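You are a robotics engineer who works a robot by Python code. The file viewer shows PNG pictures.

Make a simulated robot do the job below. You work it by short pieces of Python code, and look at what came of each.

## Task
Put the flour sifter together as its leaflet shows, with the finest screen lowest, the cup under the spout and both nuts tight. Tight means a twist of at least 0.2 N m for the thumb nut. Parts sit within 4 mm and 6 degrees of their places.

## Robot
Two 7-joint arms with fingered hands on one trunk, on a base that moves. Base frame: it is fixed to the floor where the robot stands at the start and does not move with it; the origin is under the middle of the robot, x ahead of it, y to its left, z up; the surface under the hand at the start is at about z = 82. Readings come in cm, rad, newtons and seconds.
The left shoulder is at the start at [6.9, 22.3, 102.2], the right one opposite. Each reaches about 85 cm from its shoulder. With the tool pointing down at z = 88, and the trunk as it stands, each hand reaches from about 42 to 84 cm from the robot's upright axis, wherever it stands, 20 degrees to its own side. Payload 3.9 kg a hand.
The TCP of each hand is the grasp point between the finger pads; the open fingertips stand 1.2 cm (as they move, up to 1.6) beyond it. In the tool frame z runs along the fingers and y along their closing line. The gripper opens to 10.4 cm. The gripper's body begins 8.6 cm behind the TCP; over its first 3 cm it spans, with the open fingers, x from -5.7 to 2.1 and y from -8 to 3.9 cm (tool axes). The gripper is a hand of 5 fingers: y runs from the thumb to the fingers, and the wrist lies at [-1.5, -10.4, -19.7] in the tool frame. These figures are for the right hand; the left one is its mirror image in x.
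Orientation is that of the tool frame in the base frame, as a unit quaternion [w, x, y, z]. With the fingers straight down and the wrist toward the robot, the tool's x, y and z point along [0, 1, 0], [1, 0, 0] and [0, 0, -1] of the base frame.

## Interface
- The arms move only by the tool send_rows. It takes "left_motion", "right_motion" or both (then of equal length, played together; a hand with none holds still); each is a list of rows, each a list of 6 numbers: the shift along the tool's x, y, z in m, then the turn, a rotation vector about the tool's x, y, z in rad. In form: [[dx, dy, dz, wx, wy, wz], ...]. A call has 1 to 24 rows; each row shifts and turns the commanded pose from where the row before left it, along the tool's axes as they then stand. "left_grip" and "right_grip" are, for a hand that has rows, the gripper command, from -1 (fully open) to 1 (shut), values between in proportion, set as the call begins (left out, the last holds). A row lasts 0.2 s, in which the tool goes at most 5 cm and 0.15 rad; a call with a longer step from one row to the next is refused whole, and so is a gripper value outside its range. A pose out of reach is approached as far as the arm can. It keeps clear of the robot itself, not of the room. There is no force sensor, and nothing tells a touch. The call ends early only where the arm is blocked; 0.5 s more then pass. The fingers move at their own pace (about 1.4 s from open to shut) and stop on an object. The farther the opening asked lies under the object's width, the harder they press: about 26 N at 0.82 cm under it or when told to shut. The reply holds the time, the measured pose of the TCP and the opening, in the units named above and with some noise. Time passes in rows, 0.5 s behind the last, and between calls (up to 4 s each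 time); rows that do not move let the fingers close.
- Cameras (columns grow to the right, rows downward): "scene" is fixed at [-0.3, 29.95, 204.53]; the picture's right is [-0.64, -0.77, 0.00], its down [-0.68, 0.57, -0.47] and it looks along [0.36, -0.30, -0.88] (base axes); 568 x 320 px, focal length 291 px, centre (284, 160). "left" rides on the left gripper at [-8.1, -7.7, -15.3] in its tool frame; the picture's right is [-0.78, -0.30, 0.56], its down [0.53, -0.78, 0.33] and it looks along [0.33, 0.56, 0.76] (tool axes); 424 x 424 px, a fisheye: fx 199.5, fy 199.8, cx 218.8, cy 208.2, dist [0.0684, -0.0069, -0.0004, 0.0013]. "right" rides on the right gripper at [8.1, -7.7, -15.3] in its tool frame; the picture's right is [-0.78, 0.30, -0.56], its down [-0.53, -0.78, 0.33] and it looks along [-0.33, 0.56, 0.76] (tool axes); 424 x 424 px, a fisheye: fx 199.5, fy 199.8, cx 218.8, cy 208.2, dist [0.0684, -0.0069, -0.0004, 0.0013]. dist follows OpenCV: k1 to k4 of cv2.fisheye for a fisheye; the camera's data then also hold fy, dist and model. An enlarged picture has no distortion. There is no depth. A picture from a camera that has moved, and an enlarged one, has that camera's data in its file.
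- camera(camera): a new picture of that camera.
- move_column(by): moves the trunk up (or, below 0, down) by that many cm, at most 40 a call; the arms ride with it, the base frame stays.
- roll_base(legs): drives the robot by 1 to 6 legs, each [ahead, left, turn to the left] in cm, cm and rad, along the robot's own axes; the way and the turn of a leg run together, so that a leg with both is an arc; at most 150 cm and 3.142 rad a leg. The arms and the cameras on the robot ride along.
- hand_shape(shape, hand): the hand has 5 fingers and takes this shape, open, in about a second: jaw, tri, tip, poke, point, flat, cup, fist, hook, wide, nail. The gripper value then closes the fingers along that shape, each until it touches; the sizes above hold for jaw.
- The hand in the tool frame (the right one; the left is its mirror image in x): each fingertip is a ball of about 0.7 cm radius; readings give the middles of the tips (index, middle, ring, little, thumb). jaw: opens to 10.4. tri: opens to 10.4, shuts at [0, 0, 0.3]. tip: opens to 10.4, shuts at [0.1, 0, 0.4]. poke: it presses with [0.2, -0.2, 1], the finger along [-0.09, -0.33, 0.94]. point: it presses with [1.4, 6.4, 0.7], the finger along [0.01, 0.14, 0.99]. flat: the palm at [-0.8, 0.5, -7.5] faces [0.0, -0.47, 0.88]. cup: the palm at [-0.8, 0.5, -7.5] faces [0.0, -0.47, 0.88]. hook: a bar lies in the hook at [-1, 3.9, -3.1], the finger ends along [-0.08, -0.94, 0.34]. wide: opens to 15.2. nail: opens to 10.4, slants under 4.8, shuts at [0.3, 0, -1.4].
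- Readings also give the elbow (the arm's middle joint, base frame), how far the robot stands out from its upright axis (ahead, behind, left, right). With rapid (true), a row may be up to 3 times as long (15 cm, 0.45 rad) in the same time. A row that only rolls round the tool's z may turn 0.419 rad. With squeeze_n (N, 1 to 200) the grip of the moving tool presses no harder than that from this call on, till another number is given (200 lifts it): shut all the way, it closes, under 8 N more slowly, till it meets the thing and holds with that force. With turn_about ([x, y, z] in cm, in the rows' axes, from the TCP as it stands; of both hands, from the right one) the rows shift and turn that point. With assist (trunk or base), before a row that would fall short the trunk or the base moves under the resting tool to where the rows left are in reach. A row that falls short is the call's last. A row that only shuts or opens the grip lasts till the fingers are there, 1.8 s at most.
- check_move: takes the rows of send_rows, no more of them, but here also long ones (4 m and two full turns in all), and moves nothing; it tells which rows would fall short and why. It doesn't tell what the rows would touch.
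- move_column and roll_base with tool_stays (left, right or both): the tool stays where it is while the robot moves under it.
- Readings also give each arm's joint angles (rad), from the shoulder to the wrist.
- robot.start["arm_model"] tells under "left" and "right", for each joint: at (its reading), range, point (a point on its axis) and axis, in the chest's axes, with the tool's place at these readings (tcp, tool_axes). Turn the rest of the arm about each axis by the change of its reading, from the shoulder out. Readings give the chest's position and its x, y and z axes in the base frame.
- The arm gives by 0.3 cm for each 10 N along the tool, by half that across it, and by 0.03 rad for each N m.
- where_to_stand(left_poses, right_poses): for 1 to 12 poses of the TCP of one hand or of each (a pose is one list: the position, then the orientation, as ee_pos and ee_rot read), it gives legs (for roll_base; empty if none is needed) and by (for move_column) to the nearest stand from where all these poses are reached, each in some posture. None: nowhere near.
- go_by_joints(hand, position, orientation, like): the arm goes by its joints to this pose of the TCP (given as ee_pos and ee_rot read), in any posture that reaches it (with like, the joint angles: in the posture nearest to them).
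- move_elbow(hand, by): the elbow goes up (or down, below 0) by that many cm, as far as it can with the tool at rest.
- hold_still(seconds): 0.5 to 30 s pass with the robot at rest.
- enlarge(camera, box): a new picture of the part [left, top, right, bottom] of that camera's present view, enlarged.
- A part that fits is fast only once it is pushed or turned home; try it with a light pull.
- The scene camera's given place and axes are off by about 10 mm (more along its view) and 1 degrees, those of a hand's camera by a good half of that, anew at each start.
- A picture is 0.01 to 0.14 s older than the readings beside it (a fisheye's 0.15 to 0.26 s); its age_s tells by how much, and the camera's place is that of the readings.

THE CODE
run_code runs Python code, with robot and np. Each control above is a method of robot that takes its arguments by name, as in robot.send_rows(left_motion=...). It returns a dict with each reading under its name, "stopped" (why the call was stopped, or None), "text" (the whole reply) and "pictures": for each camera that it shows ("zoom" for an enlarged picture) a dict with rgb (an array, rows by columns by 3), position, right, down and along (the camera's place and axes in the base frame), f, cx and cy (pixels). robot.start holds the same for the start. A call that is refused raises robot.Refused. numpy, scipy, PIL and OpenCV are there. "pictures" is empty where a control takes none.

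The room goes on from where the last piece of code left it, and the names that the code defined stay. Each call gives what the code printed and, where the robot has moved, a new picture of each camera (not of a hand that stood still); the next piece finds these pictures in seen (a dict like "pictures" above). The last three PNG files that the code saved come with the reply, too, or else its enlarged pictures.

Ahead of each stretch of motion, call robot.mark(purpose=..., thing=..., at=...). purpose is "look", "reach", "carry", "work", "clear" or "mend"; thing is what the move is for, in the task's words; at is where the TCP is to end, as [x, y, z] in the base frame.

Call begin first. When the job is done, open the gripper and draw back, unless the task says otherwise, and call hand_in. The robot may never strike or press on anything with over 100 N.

Request:
begin()

```text
The code runs in /workdir/runs/start0.
time: 0.0
left_ee_pos: [50.32, -4.82, 110.28]
left_ee_rot: [-0.002, 0.707, 0.707, 0.0]
left_width: 10.37
left_shape: jaw
left_fingertips: [[-0.59, 5.79, 0.25], [1.14, 5.93, 0.45], [2.81, 6.0, 0.06], [4.29, 5.69, -1.89], [0.04, -5.89, 0.1]]
left_joint angles: [2.098, 0.047, -1.035, 1.443, 1.14, -2.011, 1.211]
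left_elbow: [37.74, 22.06, 113.37]
right_ee_pos: [36.03, -49.65, 112.6]
right_ee_rot: [-0.001, 0.707, 0.707, -0.001]
right_width: 10.37
right_shape: jaw
right_fingertips: [[0.63, 5.78, 0.29], [-1.14, 5.87, 0.46], [-2.85, 5.89, 0.01], [-4.28, 5.65, -1.85], [-0.01, -5.86, 0.26]]
right_joint angles: [0.668, 1.815, 0.361, 1.655, 1.827, -1.716, 0.169]
right_elbow: [4.54, -53.89, 110.93]
trunk travel left (down, up): [-15.0, 24.1]
robot x, y, heading: [0.42, 0.17, -0.001]
stands out: [57.8, 43.2, 28.9, 60.6]
chest position: [3.04, -0.26, 103.04]
chest axes: [[0.9783, 0.0005, -0.207], [0.0, 1.0, 0.0024], [0.207, -0.0024, 0.9783]]
at 0 s; pictures: scene, right, left
```

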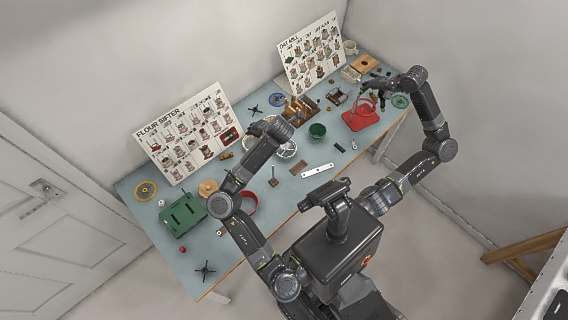

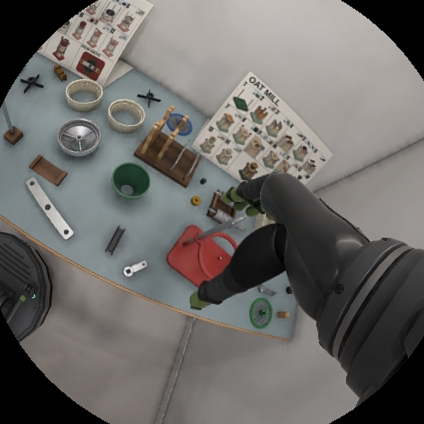

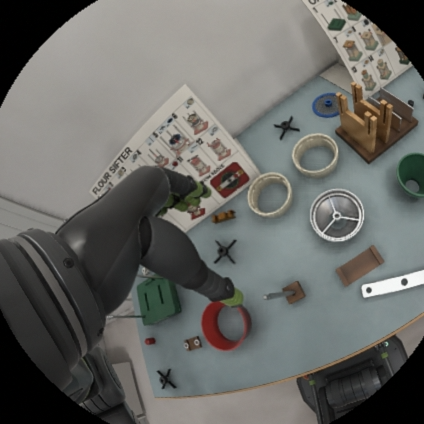

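```python
import numpy as np, cv2, json
from PIL import Image
print(robot.start.keys())
for k,v in robot.start['pictures'].items():
    print(k,{a:(b if a!='rgb' else b.shape) for a,b in v.items()})
print(robot.start['arm_model'])
def save(p,name,s=1):
    im=Image.fromarray(p['rgb'] if isinstance(p,dict) else p)
    if s!=1: im=im.resize((int(im.width*s),int(im.height*s)),Image.LANCZOS)
    im.save(name)
r=robot.enlarge(camera='scene',box=[128,76,252,192])
z=r['pictures']['zoom']; print({a:(b if a!='rgb' else b.shape) for a,b in z.items()})
print(r['text'])
```

```text
dict_keys(['stopped', 'text', 'time', 'left_ee_pos', 'left_ee_rot', 'left_width', 'left_shape', 'left_fingertips', 'left_joint angles', 'left_elbow', 'right_ee_pos', 'right_ee_rot', 'right_width', 'right_shape', 'right_fingertips', 'right_joint angles', 'right_elbow', 'trunk travel left (down, up)', 'robot x, y, heading', 'stands out', 'chest position', 'chest axes', 'pictures', 'arm_model'])
scene {'position': array([ -0.3 ,  29.95, 204.53]), 'right': array([-0.6418, -0.7669,  0.    ]), 'down': array([-0.6772,  0.5667, -0.4693]), 'along': array([ 0.3599, -0.3012, -0.883 ]), 'f': 290.6, 'cx': 284.0, 'cy': 160.0, 'age_s': 0.075, 'rgb': (320, 568, 3)}
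right {'position': array([ 28.54, -41.46, 127.99]), 'right': array([ 0.2966, -0.7768,  0.5555]), 'down': array([-0.7772, -0.5344, -0.3323]), 'along': array([ 0.5551, -0.3332, -0.7622]), 'f': 199.5, 'cx': 218.8, 'cy': 208.2, 'fy': 199.8, 'dist': array([ 0.0684, -0.0069, -0.0004,  0.0013]), 'model': 'fisheye', 'age_s': 0.186, 'rgb': (424, 424, 3)}
left {'position': array([ 42.51, -13.24, 125.38]), 'right': array([-0.2951, -0.7757, -0.5578]), 'down': array([-0.7783,  0.5337, -0.3306]), 'along': array([ 0.5542,  0.3366, -0.7613]), 'f': 199.5, 'cx': 218.8, 'cy': 208.2, 'fy': 199.8, 'dist': array([ 0.0684, -0.0069, -0.0004,  0.0013]), 'model': 'fisheye', 'age_s': 0.222, 'rgb': (424, 424, 3)}
{'left': {'at': [2.09754, 0.04625, -1.03428, 1.44339, 1.1404, -2.01114, 1.21056], 'range': [[-1.15192, 2.96706], [-0.40143, 2.56563], [-2.56563, 2.56563], [0.03491, 2.51327], [-2.86234, 2.86234], [-2.00713, 2.00713], [-3.00197, 3.00197]], 'point': [[3.86, 15.6, 0.0], [3.87, 22.55, -0.01], [12.35, 23.01, 4.93], [31.69, 22.38, 17.4], [32.37, 14.52, 23.35], [30.06, -2.84, 34.12], [34.21, -2.86, 30.51]], 'axis': [[-0.0005, -1.0, 0.0024], [-0.5039, 0.0023, 0.8638], [-0.8629, -0.047, -0.5032], [0.4532, -0.5126, -0.7293], [0.1121, 0.8444, -0.5238], [-0.6146, -0.3553, -0.7043], [-0.7542, 0.0027, 0.6567]], 'slides': [False, False, False, False, False, False, False], 'tcp': [44.37, -4.41, 16.99], 'tool_axes': [[0.0001, 1.0, -0.004], [0.9783, 0.0007, 0.2071], [0.2071, -0.0039, -0.9783]]}, 'right': {'at': [0.66916, 1.81602, 0.36059, 1.65544, 1.82649, -1.71653, 0.16895], 'range': [[-1.15192, 2.96706], [-0.40143, 2.56563], [-2.56563, 2.56563], [0.03491, 2.51327], [-2.86234, 2.86234], [-2.00713, 2.00713], [-3.00197, 3.00197]], 'point': [[3.85, -15.11, 0.08], [3.84, -22.06, 0.09], [2.36, -31.59, 1.99], [-0.07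, -53.65, 8.1], [4.86, -53.93, 16.66], [15.79, -50.45, 33.73], [19.93, -50.47, 30.11]], 'axis': [[-0.0005, -1.0, 0.0024], [-0.7835, -0.0011, -0.6213], [-0.1513, -0.9696, 0.1925], [-0.8403, 0.2287, 0.4915], [0.5315, 0.169, 0.8301], [0.1093, -0.9854, 0.1307], [0.754, -0.0035, -0.6569]], 'slides': [False, False, False, False, False, False, False], 'tcp': [30.08, -49.04, 16.58], 'tool_axes': [[0.0013, 1.0, -0.0039], [0.9784, -0.0004, 0.2068], [0.2068, -0.0041, -0.9784]]}}
{'position': array([ -0.3 ,  29.95, 204.53]), 'right': array([-0.6418, -0.7669,  0.    ]), 'down': array([-0.6772,  0.5667, -0.4693]), 'along': array([ 0.3599, -0.3012, -0.883 ]), 'f': 801.6, 'cx': 543.3, 'cy': 231.7, 'age_s': 0.075, 'rgb': (320, 568, 3)}
2.76 times; it has an f, cx and cy of its own
at 0 s; pictures: 002_zoom.png
```

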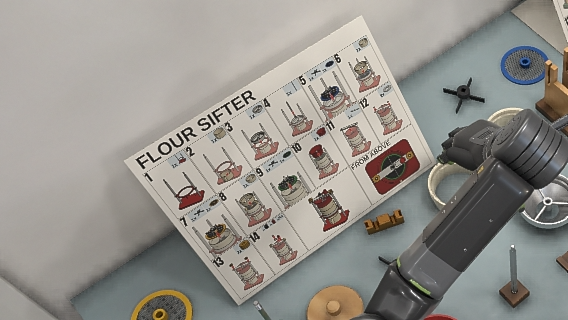

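```python
def mosaic(cam,box,S=6):
    # stitch of 6x enlargements for pinhole scene camera
    l,t,r_,b=box
    W=int((r_-l)*S);H=int((b-t)*S)
    out=np.zeros((H,W,3),np.uint8)
    f0,cx0,cy0=290.6,284.,160.
    bw,bh=568/6.,320/6.
    x=l
    while x<r_:
        y=t
        while y<b:
            xx=min(x,568-bw); yy=min(y,320-bh)
            z=robot.enlarge(camera=cam,box=[xx,yy,xx+bw,yy+bh])['pictures']['zoom']
            s=z['f']/f0
            # zoom px u -> orig (u-cx)/s+cx0 -> out
            k=S/s
            M=np.array([[k,0,(cx0-l)*S-k*z['cx']],[0,k,(cy0-t)*S-k*z['cy']]])
            w=cv2.warpAffine(z['rgb'],M,(W,H),flags=cv2.INTER_CUBIC,borderMode=cv2.BORDER_REPLICATE)
            m=cv2.warpAffine(np.ones(z['rgb'].shape[:2],np.uint8),M,(W,H),flags=cv2.INTER_NEAREST)
            out[m>0]=w[m>0]
            y+=bh-2
        x+=bw-2
    return out
mo=mosaic('scene',[100,0,430,310])
Image.fromarray(mo).save('mosaic0.png')
print(mo.shape)
Image.fromarray(mo[70*6:195*6,25*6:155*6]).resize((1560,1500),Image.LANCZOS).save('leaf.png')
```

```text
(1860, 1980, 3)
at 0 s; pictures: mosaic0.png, leaf.png
```

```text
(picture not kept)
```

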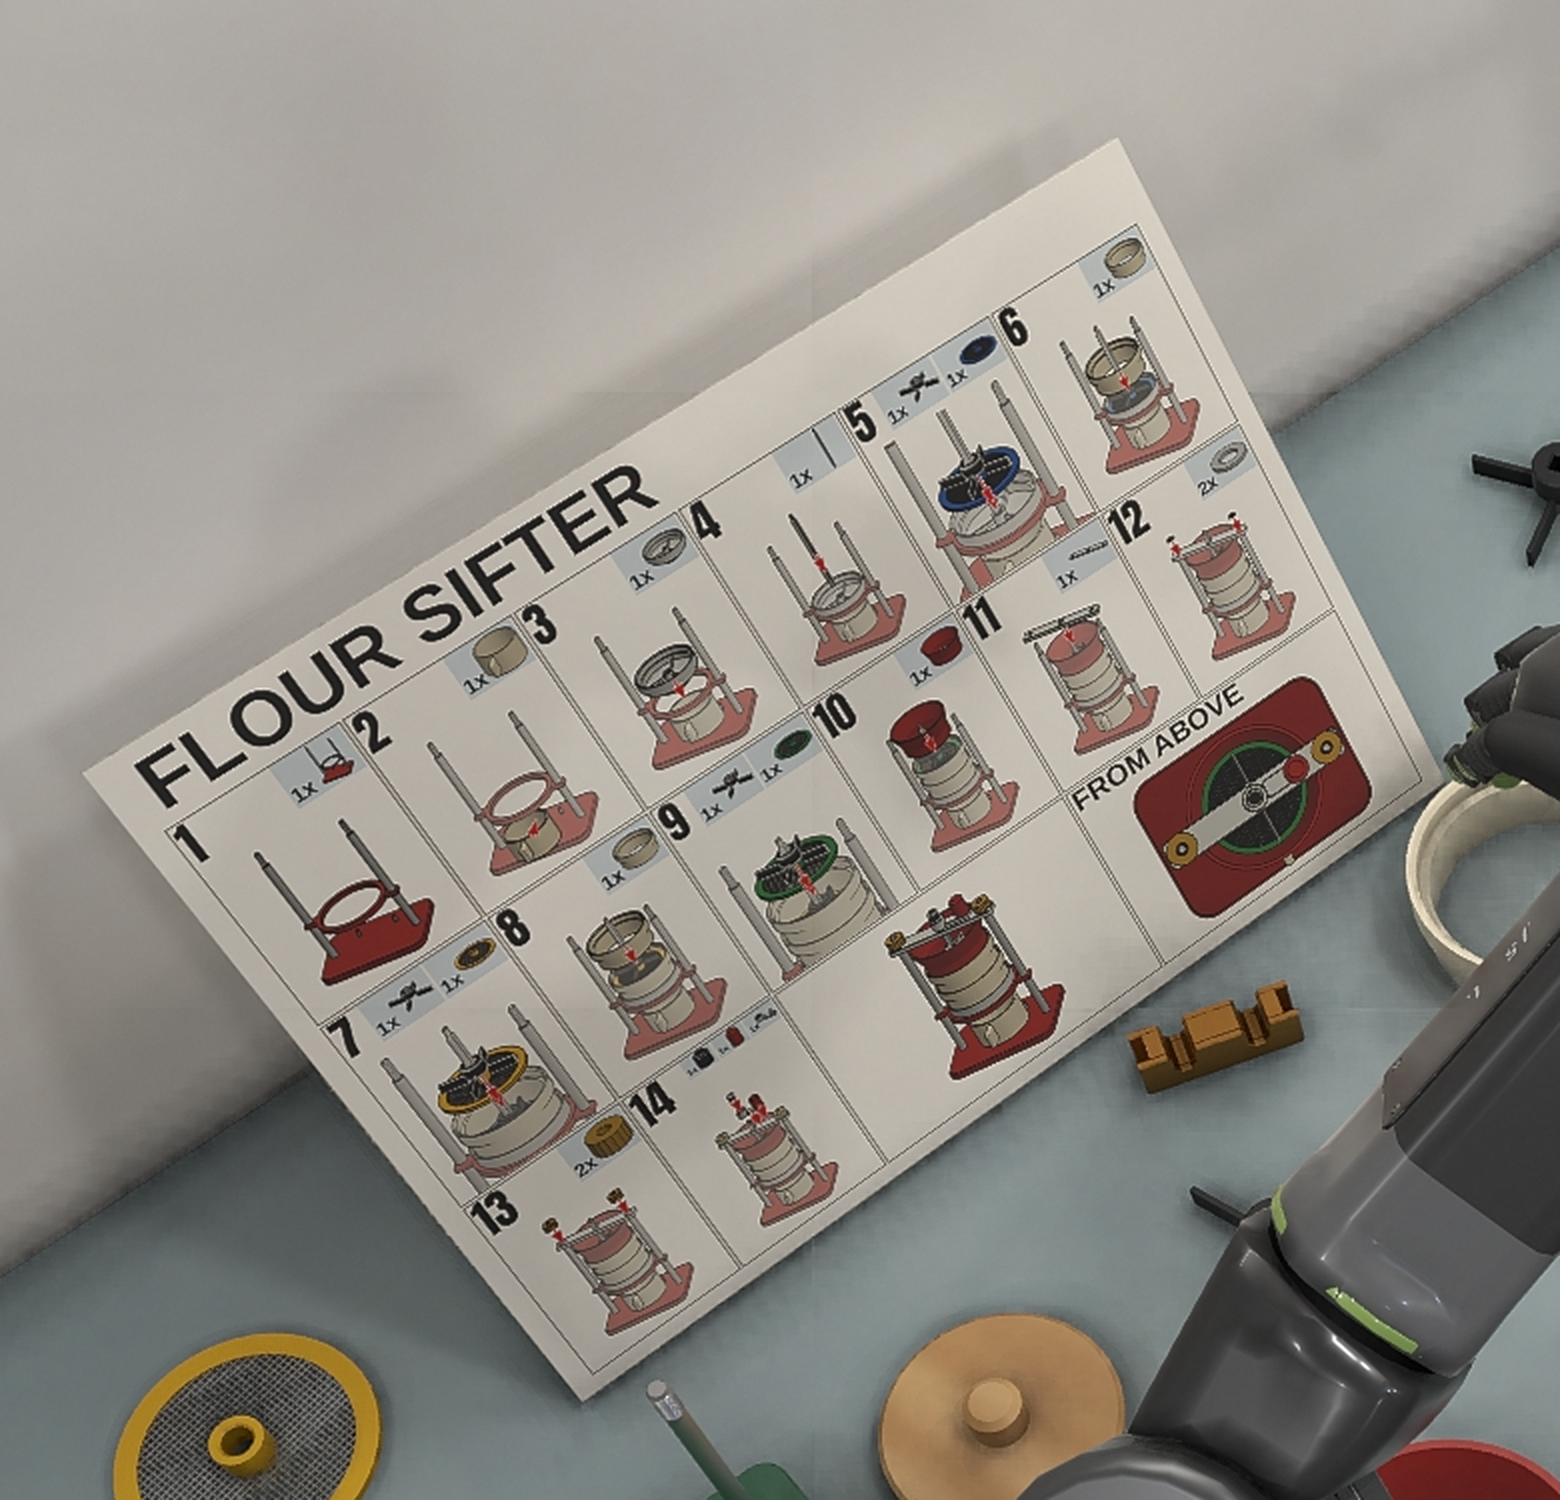

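```python
def Z(cam,box):
    r=robot.enlarge(camera=cam,box=[float(b) for b in box]); z=r['pictures']['zoom']; return z
z=Z('left',[90,80,270,260]); print({a:(b if a!='rgb' else b.shape) for a,b in z.items()}); save(z,'a.png',2)
z=Z('left',[230,100,410,280]); save(z,'b.png',2)
z=Z('right',[150,170,330,350]); save(z,'c.png',2)
```

```text
{'position': array([ 42.51, -13.24, 125.38]), 'right': array([-0.2951, -0.7757, -0.5578]), 'down': array([-0.7783,  0.5337, -0.3306]), 'along': array([ 0.5542,  0.3366, -0.7613]), 'f': 373.9, 'cx': 313.4, 'cy': 311.7, 'age_s': 0.222, 'rgb': (424, 424, 3)}
at 0 s; pictures: a.png, b.png, c.png
```

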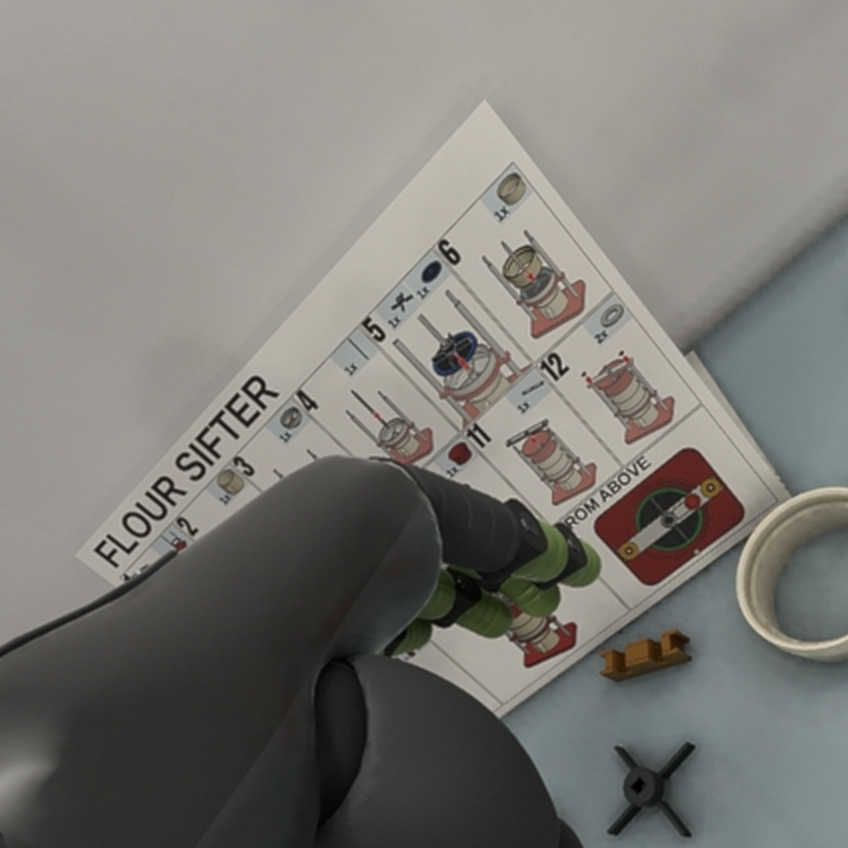

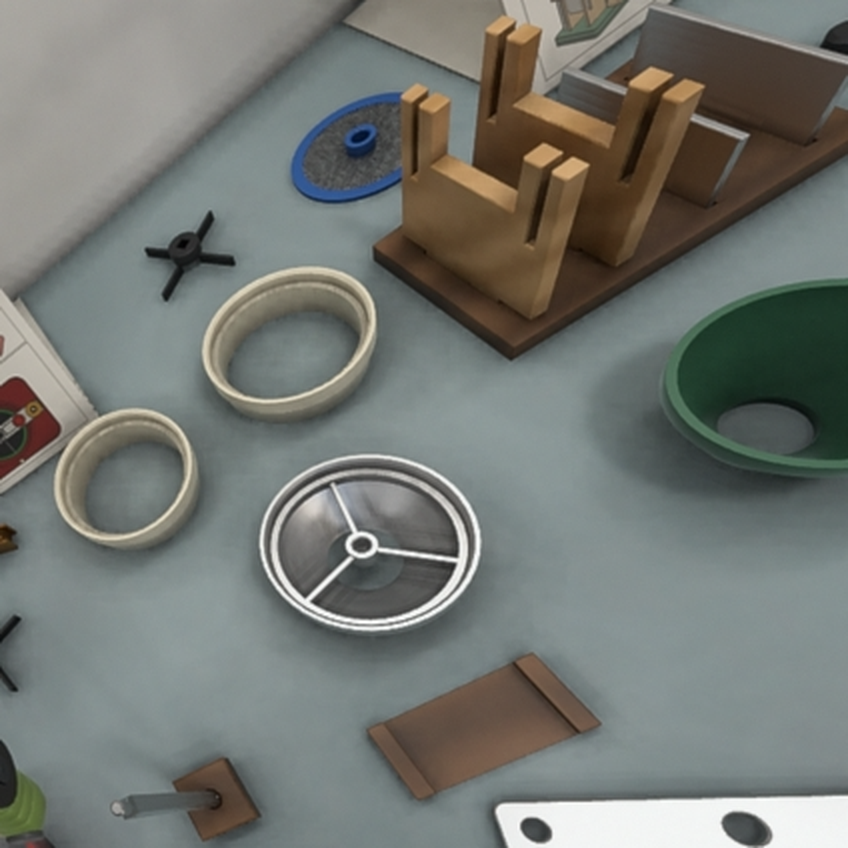

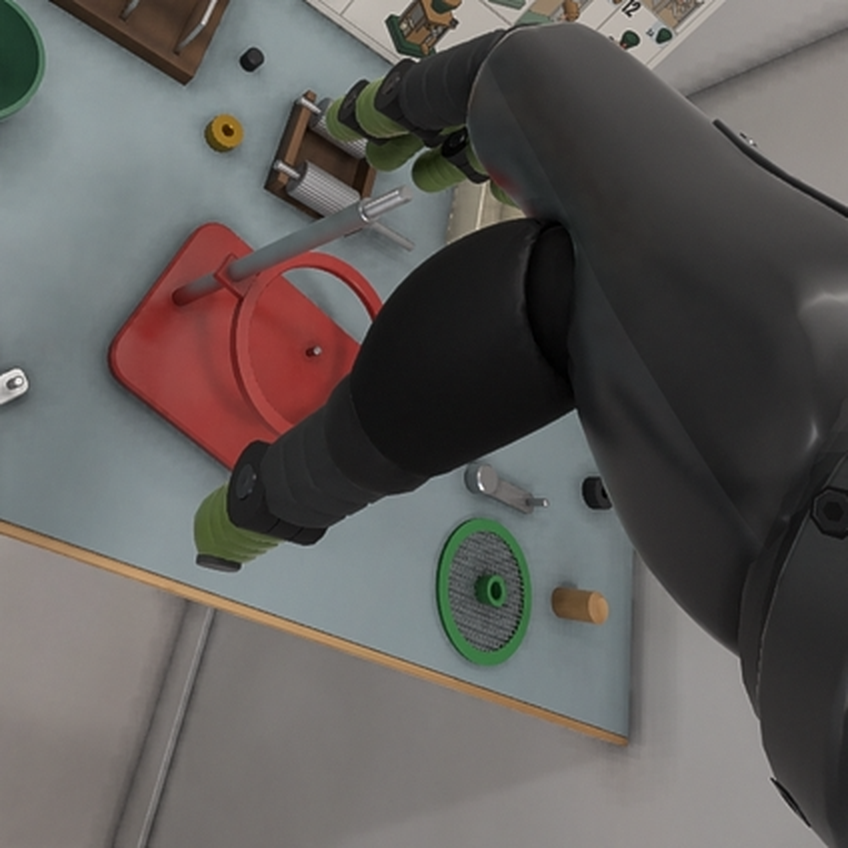

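```python
def tile(ims,cols,name,s=1):
    ims=[(i['rgb'] if isinstance(i,dict) else i) for i in ims]
    h=max(i.shape[0] for i in ims); w=max(i.shape[1] for i in ims)
    rows=(len(ims)+cols-1)//cols
    o=np.zeros((rows*h,cols*w,3),np.uint8)
    for k,i in enumerate(ims): o[(k//cols)*h:(k//cols)*h+i.shape[0],(k%cols)*w:(k%cols)*w+i.shape[1]]=i
    save(o,name,s)
def Zc(cam,u,v,h): return Z(cam,[u-h,v-h,u+h,v+h])
tile([Zc('left',178,140,26),Zc('left',200,118,26),Zc('left',228,178,26),Zc('left',210,155,26)],2,'a.png',2)
tile([Zc('right',65,45,28),Zc('right',95,35,28),Zc('right',85,20,28),Zc('right',92,66,28)],2,'b.png',2)
# rectify leaflet from the scene
src=np.float32([[193,805],[709,489],[872,812],[441,1120]])
Hm=cv2.getPerspectiveTransform(src,np.float32([[0,0],[1800,0],[1800,1250],[0,1250]]))
save(cv2.warpPerspective(mo,Hm,(1800,1250),flags=cv2.INTER_CUBIC),'c.png')
```

```text
Traceback (most recent call last):
  File "code4", line 10, in <module>
    tile([Zc('right',65,45,28),Zc('right',95,35,28),Zc('right',85,20,28),Zc('right',92,66,28)],2,'b.png',2)
                                                    ~~^^^^^^^^^^^^^^^^^^
  File "code4", line 8, in Zc
    def Zc(cam,u,v,h): return Z(cam,[u-h,v-h,u+h,v+h])
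                              ~^^^^^^^^^^^^^^^^^^^^^^^
  File "code3", line 2, in Z
    r=robot.enlarge(camera=cam,box=[float(b) for b in box]); z=r['pictures']['zoom']; return z
Refused: -8.0 is not a number from 0 to 424
at 0 s; pictures: a.png
```

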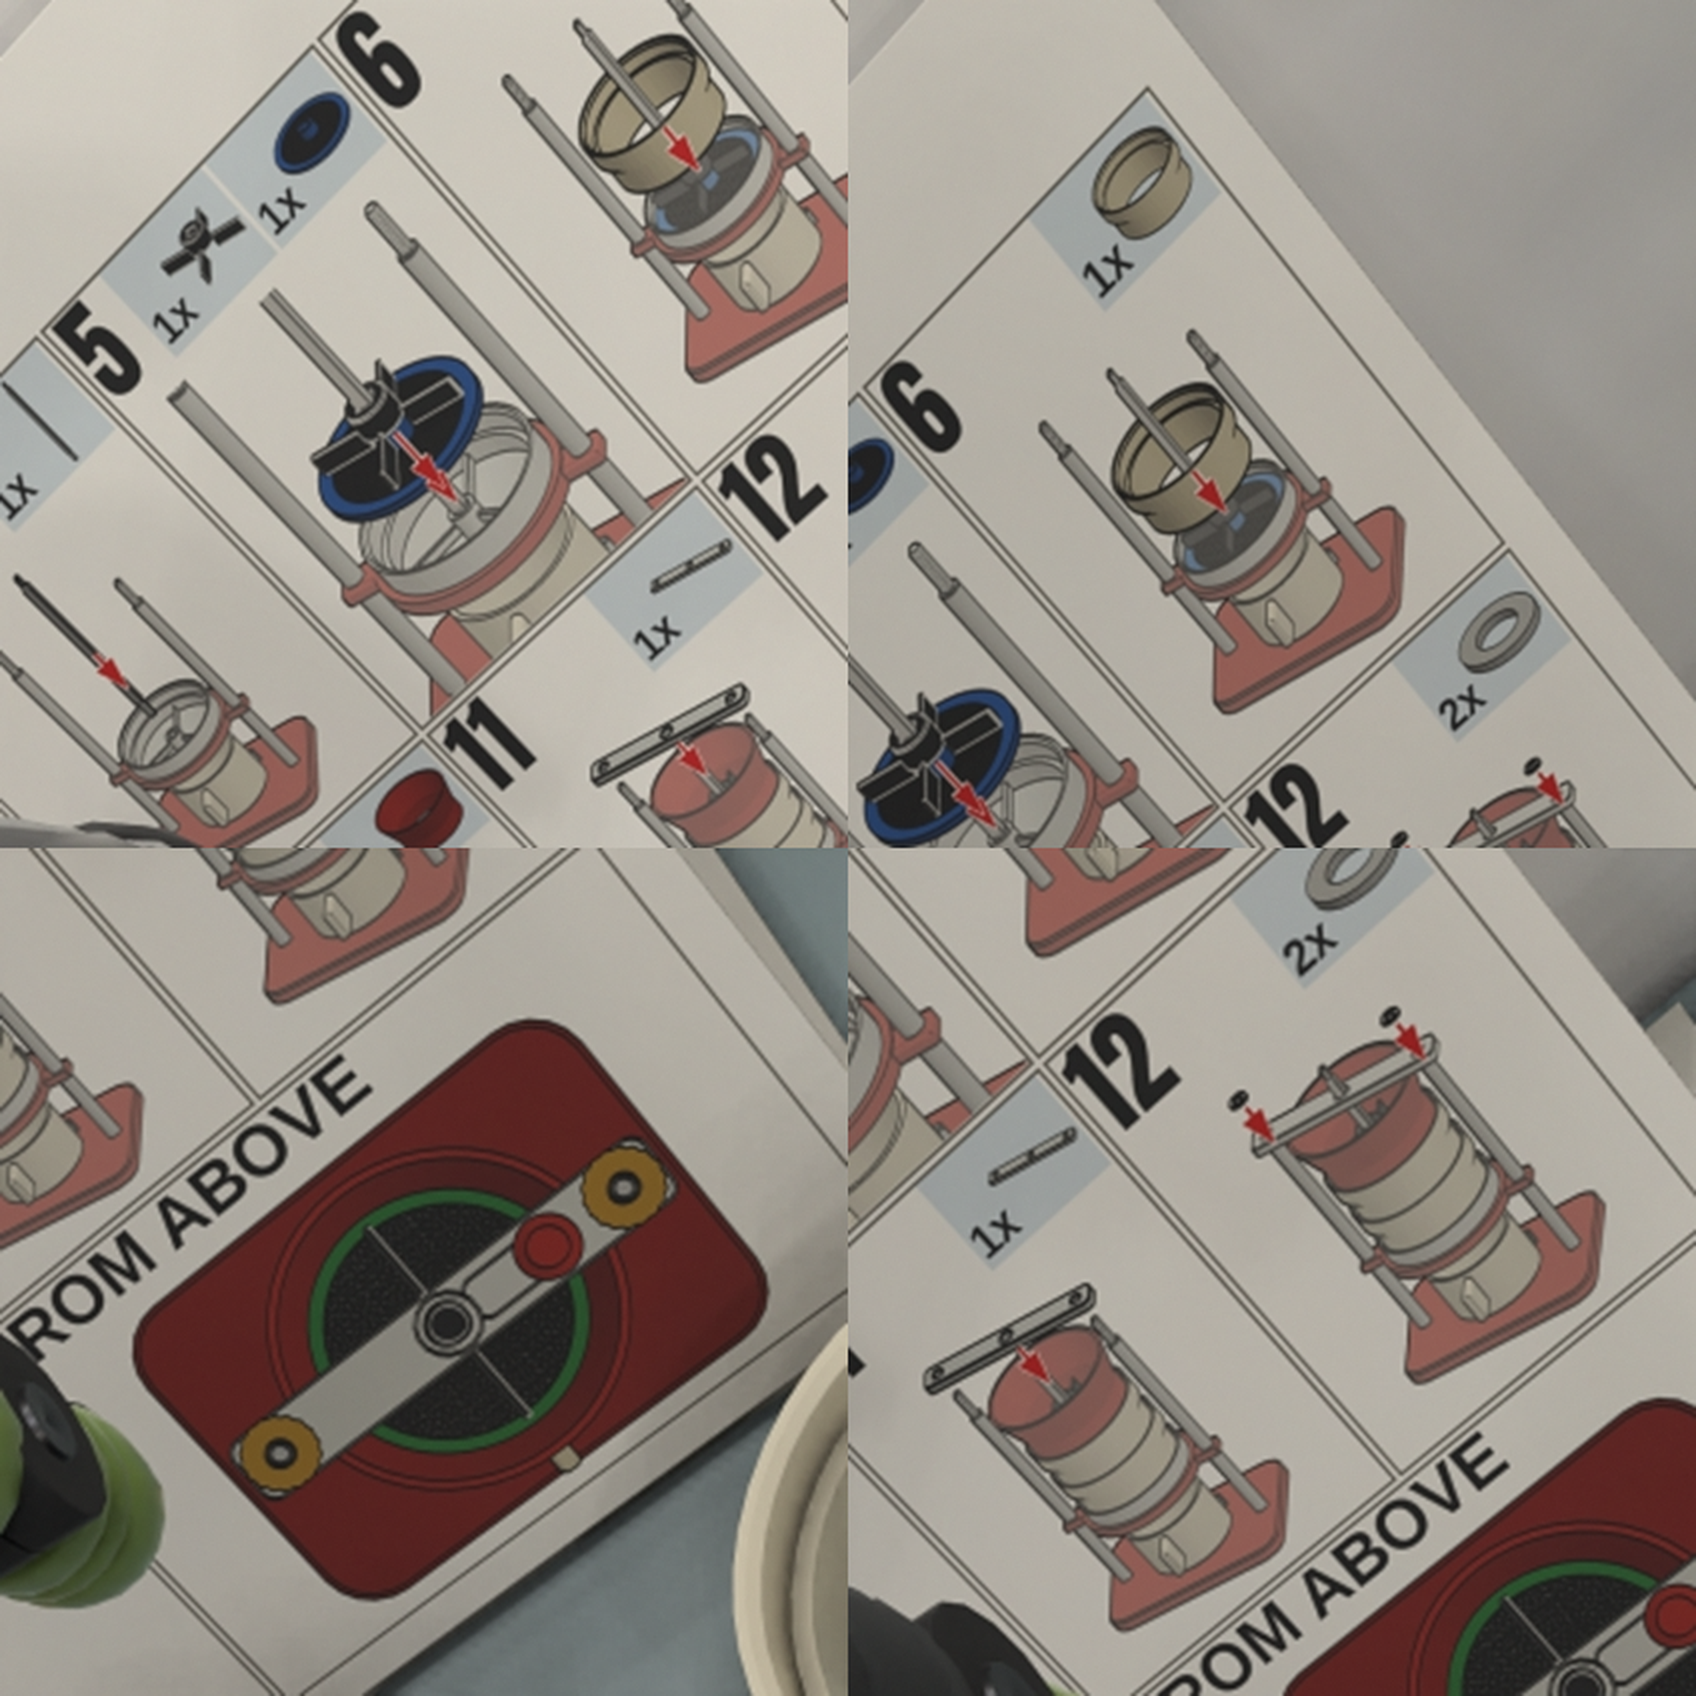

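```python
def Zc(cam,u,v,h):
    W,H=(568,320) if cam=='scene' else (424,424)
    u=min(max(u,h),W-h); v=min(max(v,h),H-h)
    return Z(cam,[u-h,v-h,u+h,v+h])
tile([Zc('right',55,40,28),Zc('right',95,35,28),Zc('right',85,20,28),Zc('right',40,20,28)],2,'b.png',2)
src=np.float32([[193,805],[709,489],[872,812],[441,1120]])
Hm=cv2.getPerspectiveTransform(src,np.float32([[0,0],[1800,0],[1800,1250],[0,1250]]))
save(cv2.warpPerspective(mo,Hm,(1800,1250),flags=cv2.INTER_CUBIC),'c.png')
```

```text
at 0 s; pictures: b.png, c.png
```

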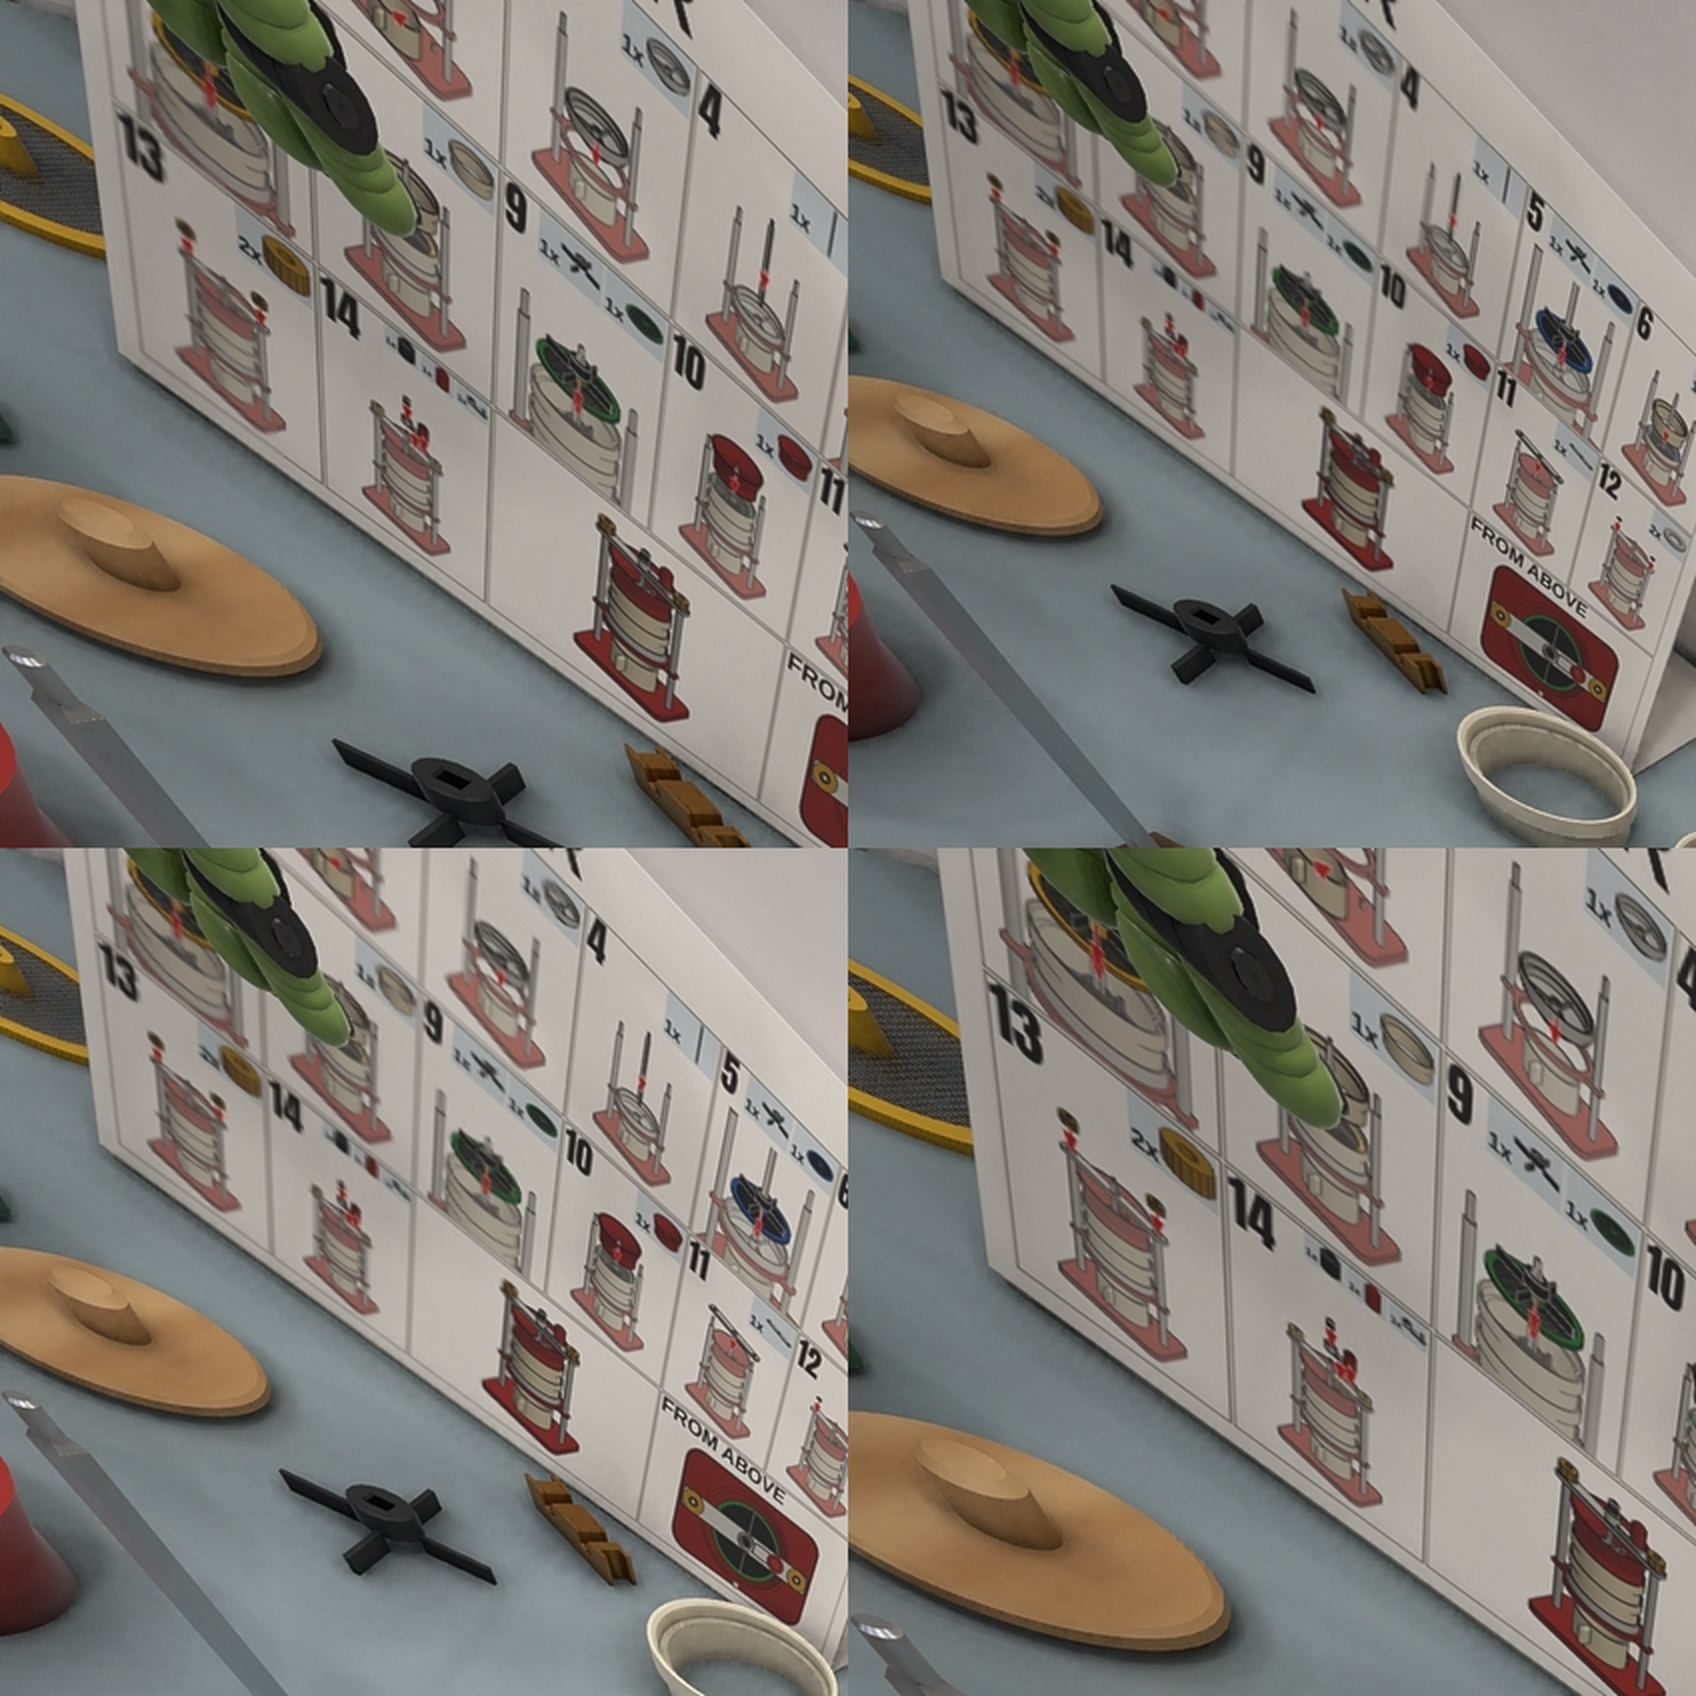

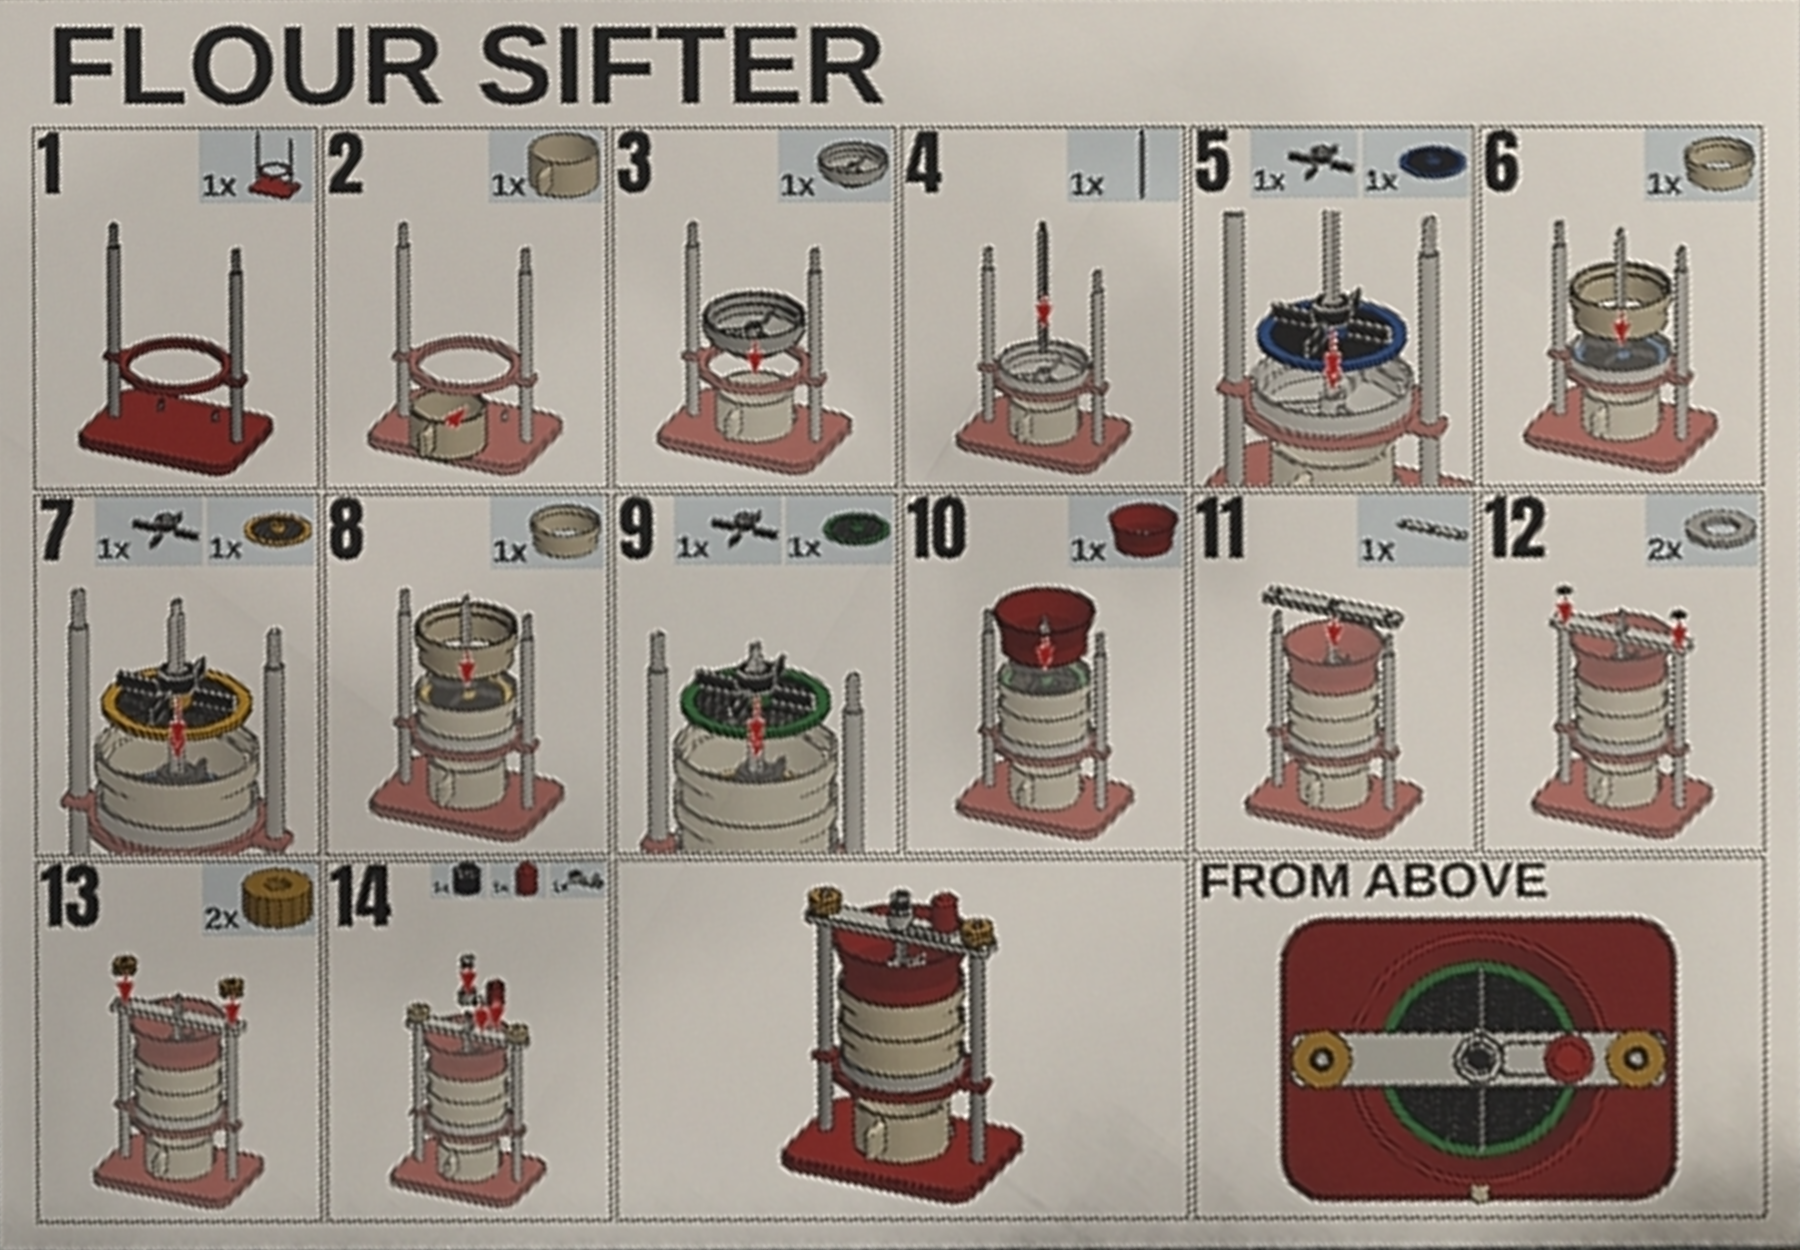

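```python
def ray(p,u,v):
    if p.get('model')=='fisheye':
        K=np.array([[p['f'],0,p['cx']],[0,p['fy'],p['cy']],[0,0,1]])
        xd=(u-p['cx'])/p['f']; yd=(v-p['cy'])/p['fy']; td=np.hypot(xd,yd); th=td
        k=p['dist']
        for _ in range(20):
            th=td/(1+k[0]*th**2+k[1]*th**4+k[2]*th**6+k[3]*th**8)
        s=np.sin(th)/max(td,1e-9); d=np.array([xd*s,yd*s,np.cos(th)])
    else:
        d=np.array([(u-p['cx'])/p['f'],(v-p['cy'])/p['f'],1.])
    d=d[0]*np.array(p['right'])+d[1]*np.array(p['down'])+d[2]*np.array(p['along'])
    return np.array(p['position'],float),d/np.linalg.norm(d)
def onz(p,u,v,z):
    o,d=ray(p,u,v); return o+d*(z-o[2])/d[2]
def proj(p,X):
    X=np.asarray(X,float); q=X-np.array(p['position'])
    x=q@p['right'];y=q@p['down'];z=q@p['along']
    if p.get('model')=='fisheye':
        r=np.hypot(x,y); th=np.arctan2(r,z); k=p['dist']
        td=th*(1+k[0]*th**2+k[1]*th**4+k[2]*th**6+k[3]*th**8)
        return np.stack([p['cx']+p['f']*td*x/np.maximum(r,1e-9),p['cy']+p['fy']*td*y/np.maximum(r,1e-9)],-1)
    return np.stack([p['cx']+p['f']*x/z,p['cy']+p['f']*y/z],-1)
def ortho(p,xr,yr,z,s=10,grid=10):
    # picture: up = +x, left = +y
    xs=np.arange(xr[1],xr[0],-1/s); ys=np.arange(yr[1],yr[0],-1/s)
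    X,Y=np.meshgrid(xs,ys,indexing='ij')
    uv=proj(p,np.stack([X,Y,np.full_like(X,z)],-1)).astype(np.float32)
    o=cv2.remap(p['rgb'],uv[...,0],uv[...,1],cv2.INTER_CUBIC).copy()
    if grid:
        ov=o.copy()
        for x in np.arange(np.ceil(xr[0]/grid)*grid,xr[1],grid):
            r=int(round((xr[1]-x)*s)); cv2.line(ov,(0,r),(o.shape[1],r),(255,255,0),1); cv2.putText(o,'%g'%x,(2,r-2),0,0.45,(255,255,0),1); cv2.putText(ov,'%g'%x,(2,r-2),0,0.45,(255,255,0),1)
        for y in np.arange(np.ceil(yr[0]/grid)*grid,yr[1],grid):
            c=int(round((yr[1]-y)*s)); cv2.line(ov,(c,0),(c,o.shape[0]),(255,255,0),1); cv2.putText(o,'%g'%y,(c+2,12),0,0.45,(255,255,0),1); cv2.putText(ov,'%g'%y,(c+2,12),0,0.45,(255,255,0),1)
        o=cv2.addWeighted(o,0.65,ov,0.35,0)
    return o
S0=dict(robot.start['pictures']['scene'])
MO=dict(S0); MO.update(rgb=mo,f=290.6*6,cx=(284-100)*6,cy=160*6)
save(ortho(MO,(20,100),(-95,85),82,s=11),'a.png')
tile([ortho(robot.start['pictures']['left'],(20,100),(-95,85),82,s=8),ortho(robot.start['pictures']['right'],(20,100),(-95,85),82,s=8)],1,'b.png')
```

```text
at 0 s; pictures: a.png, b.png
```

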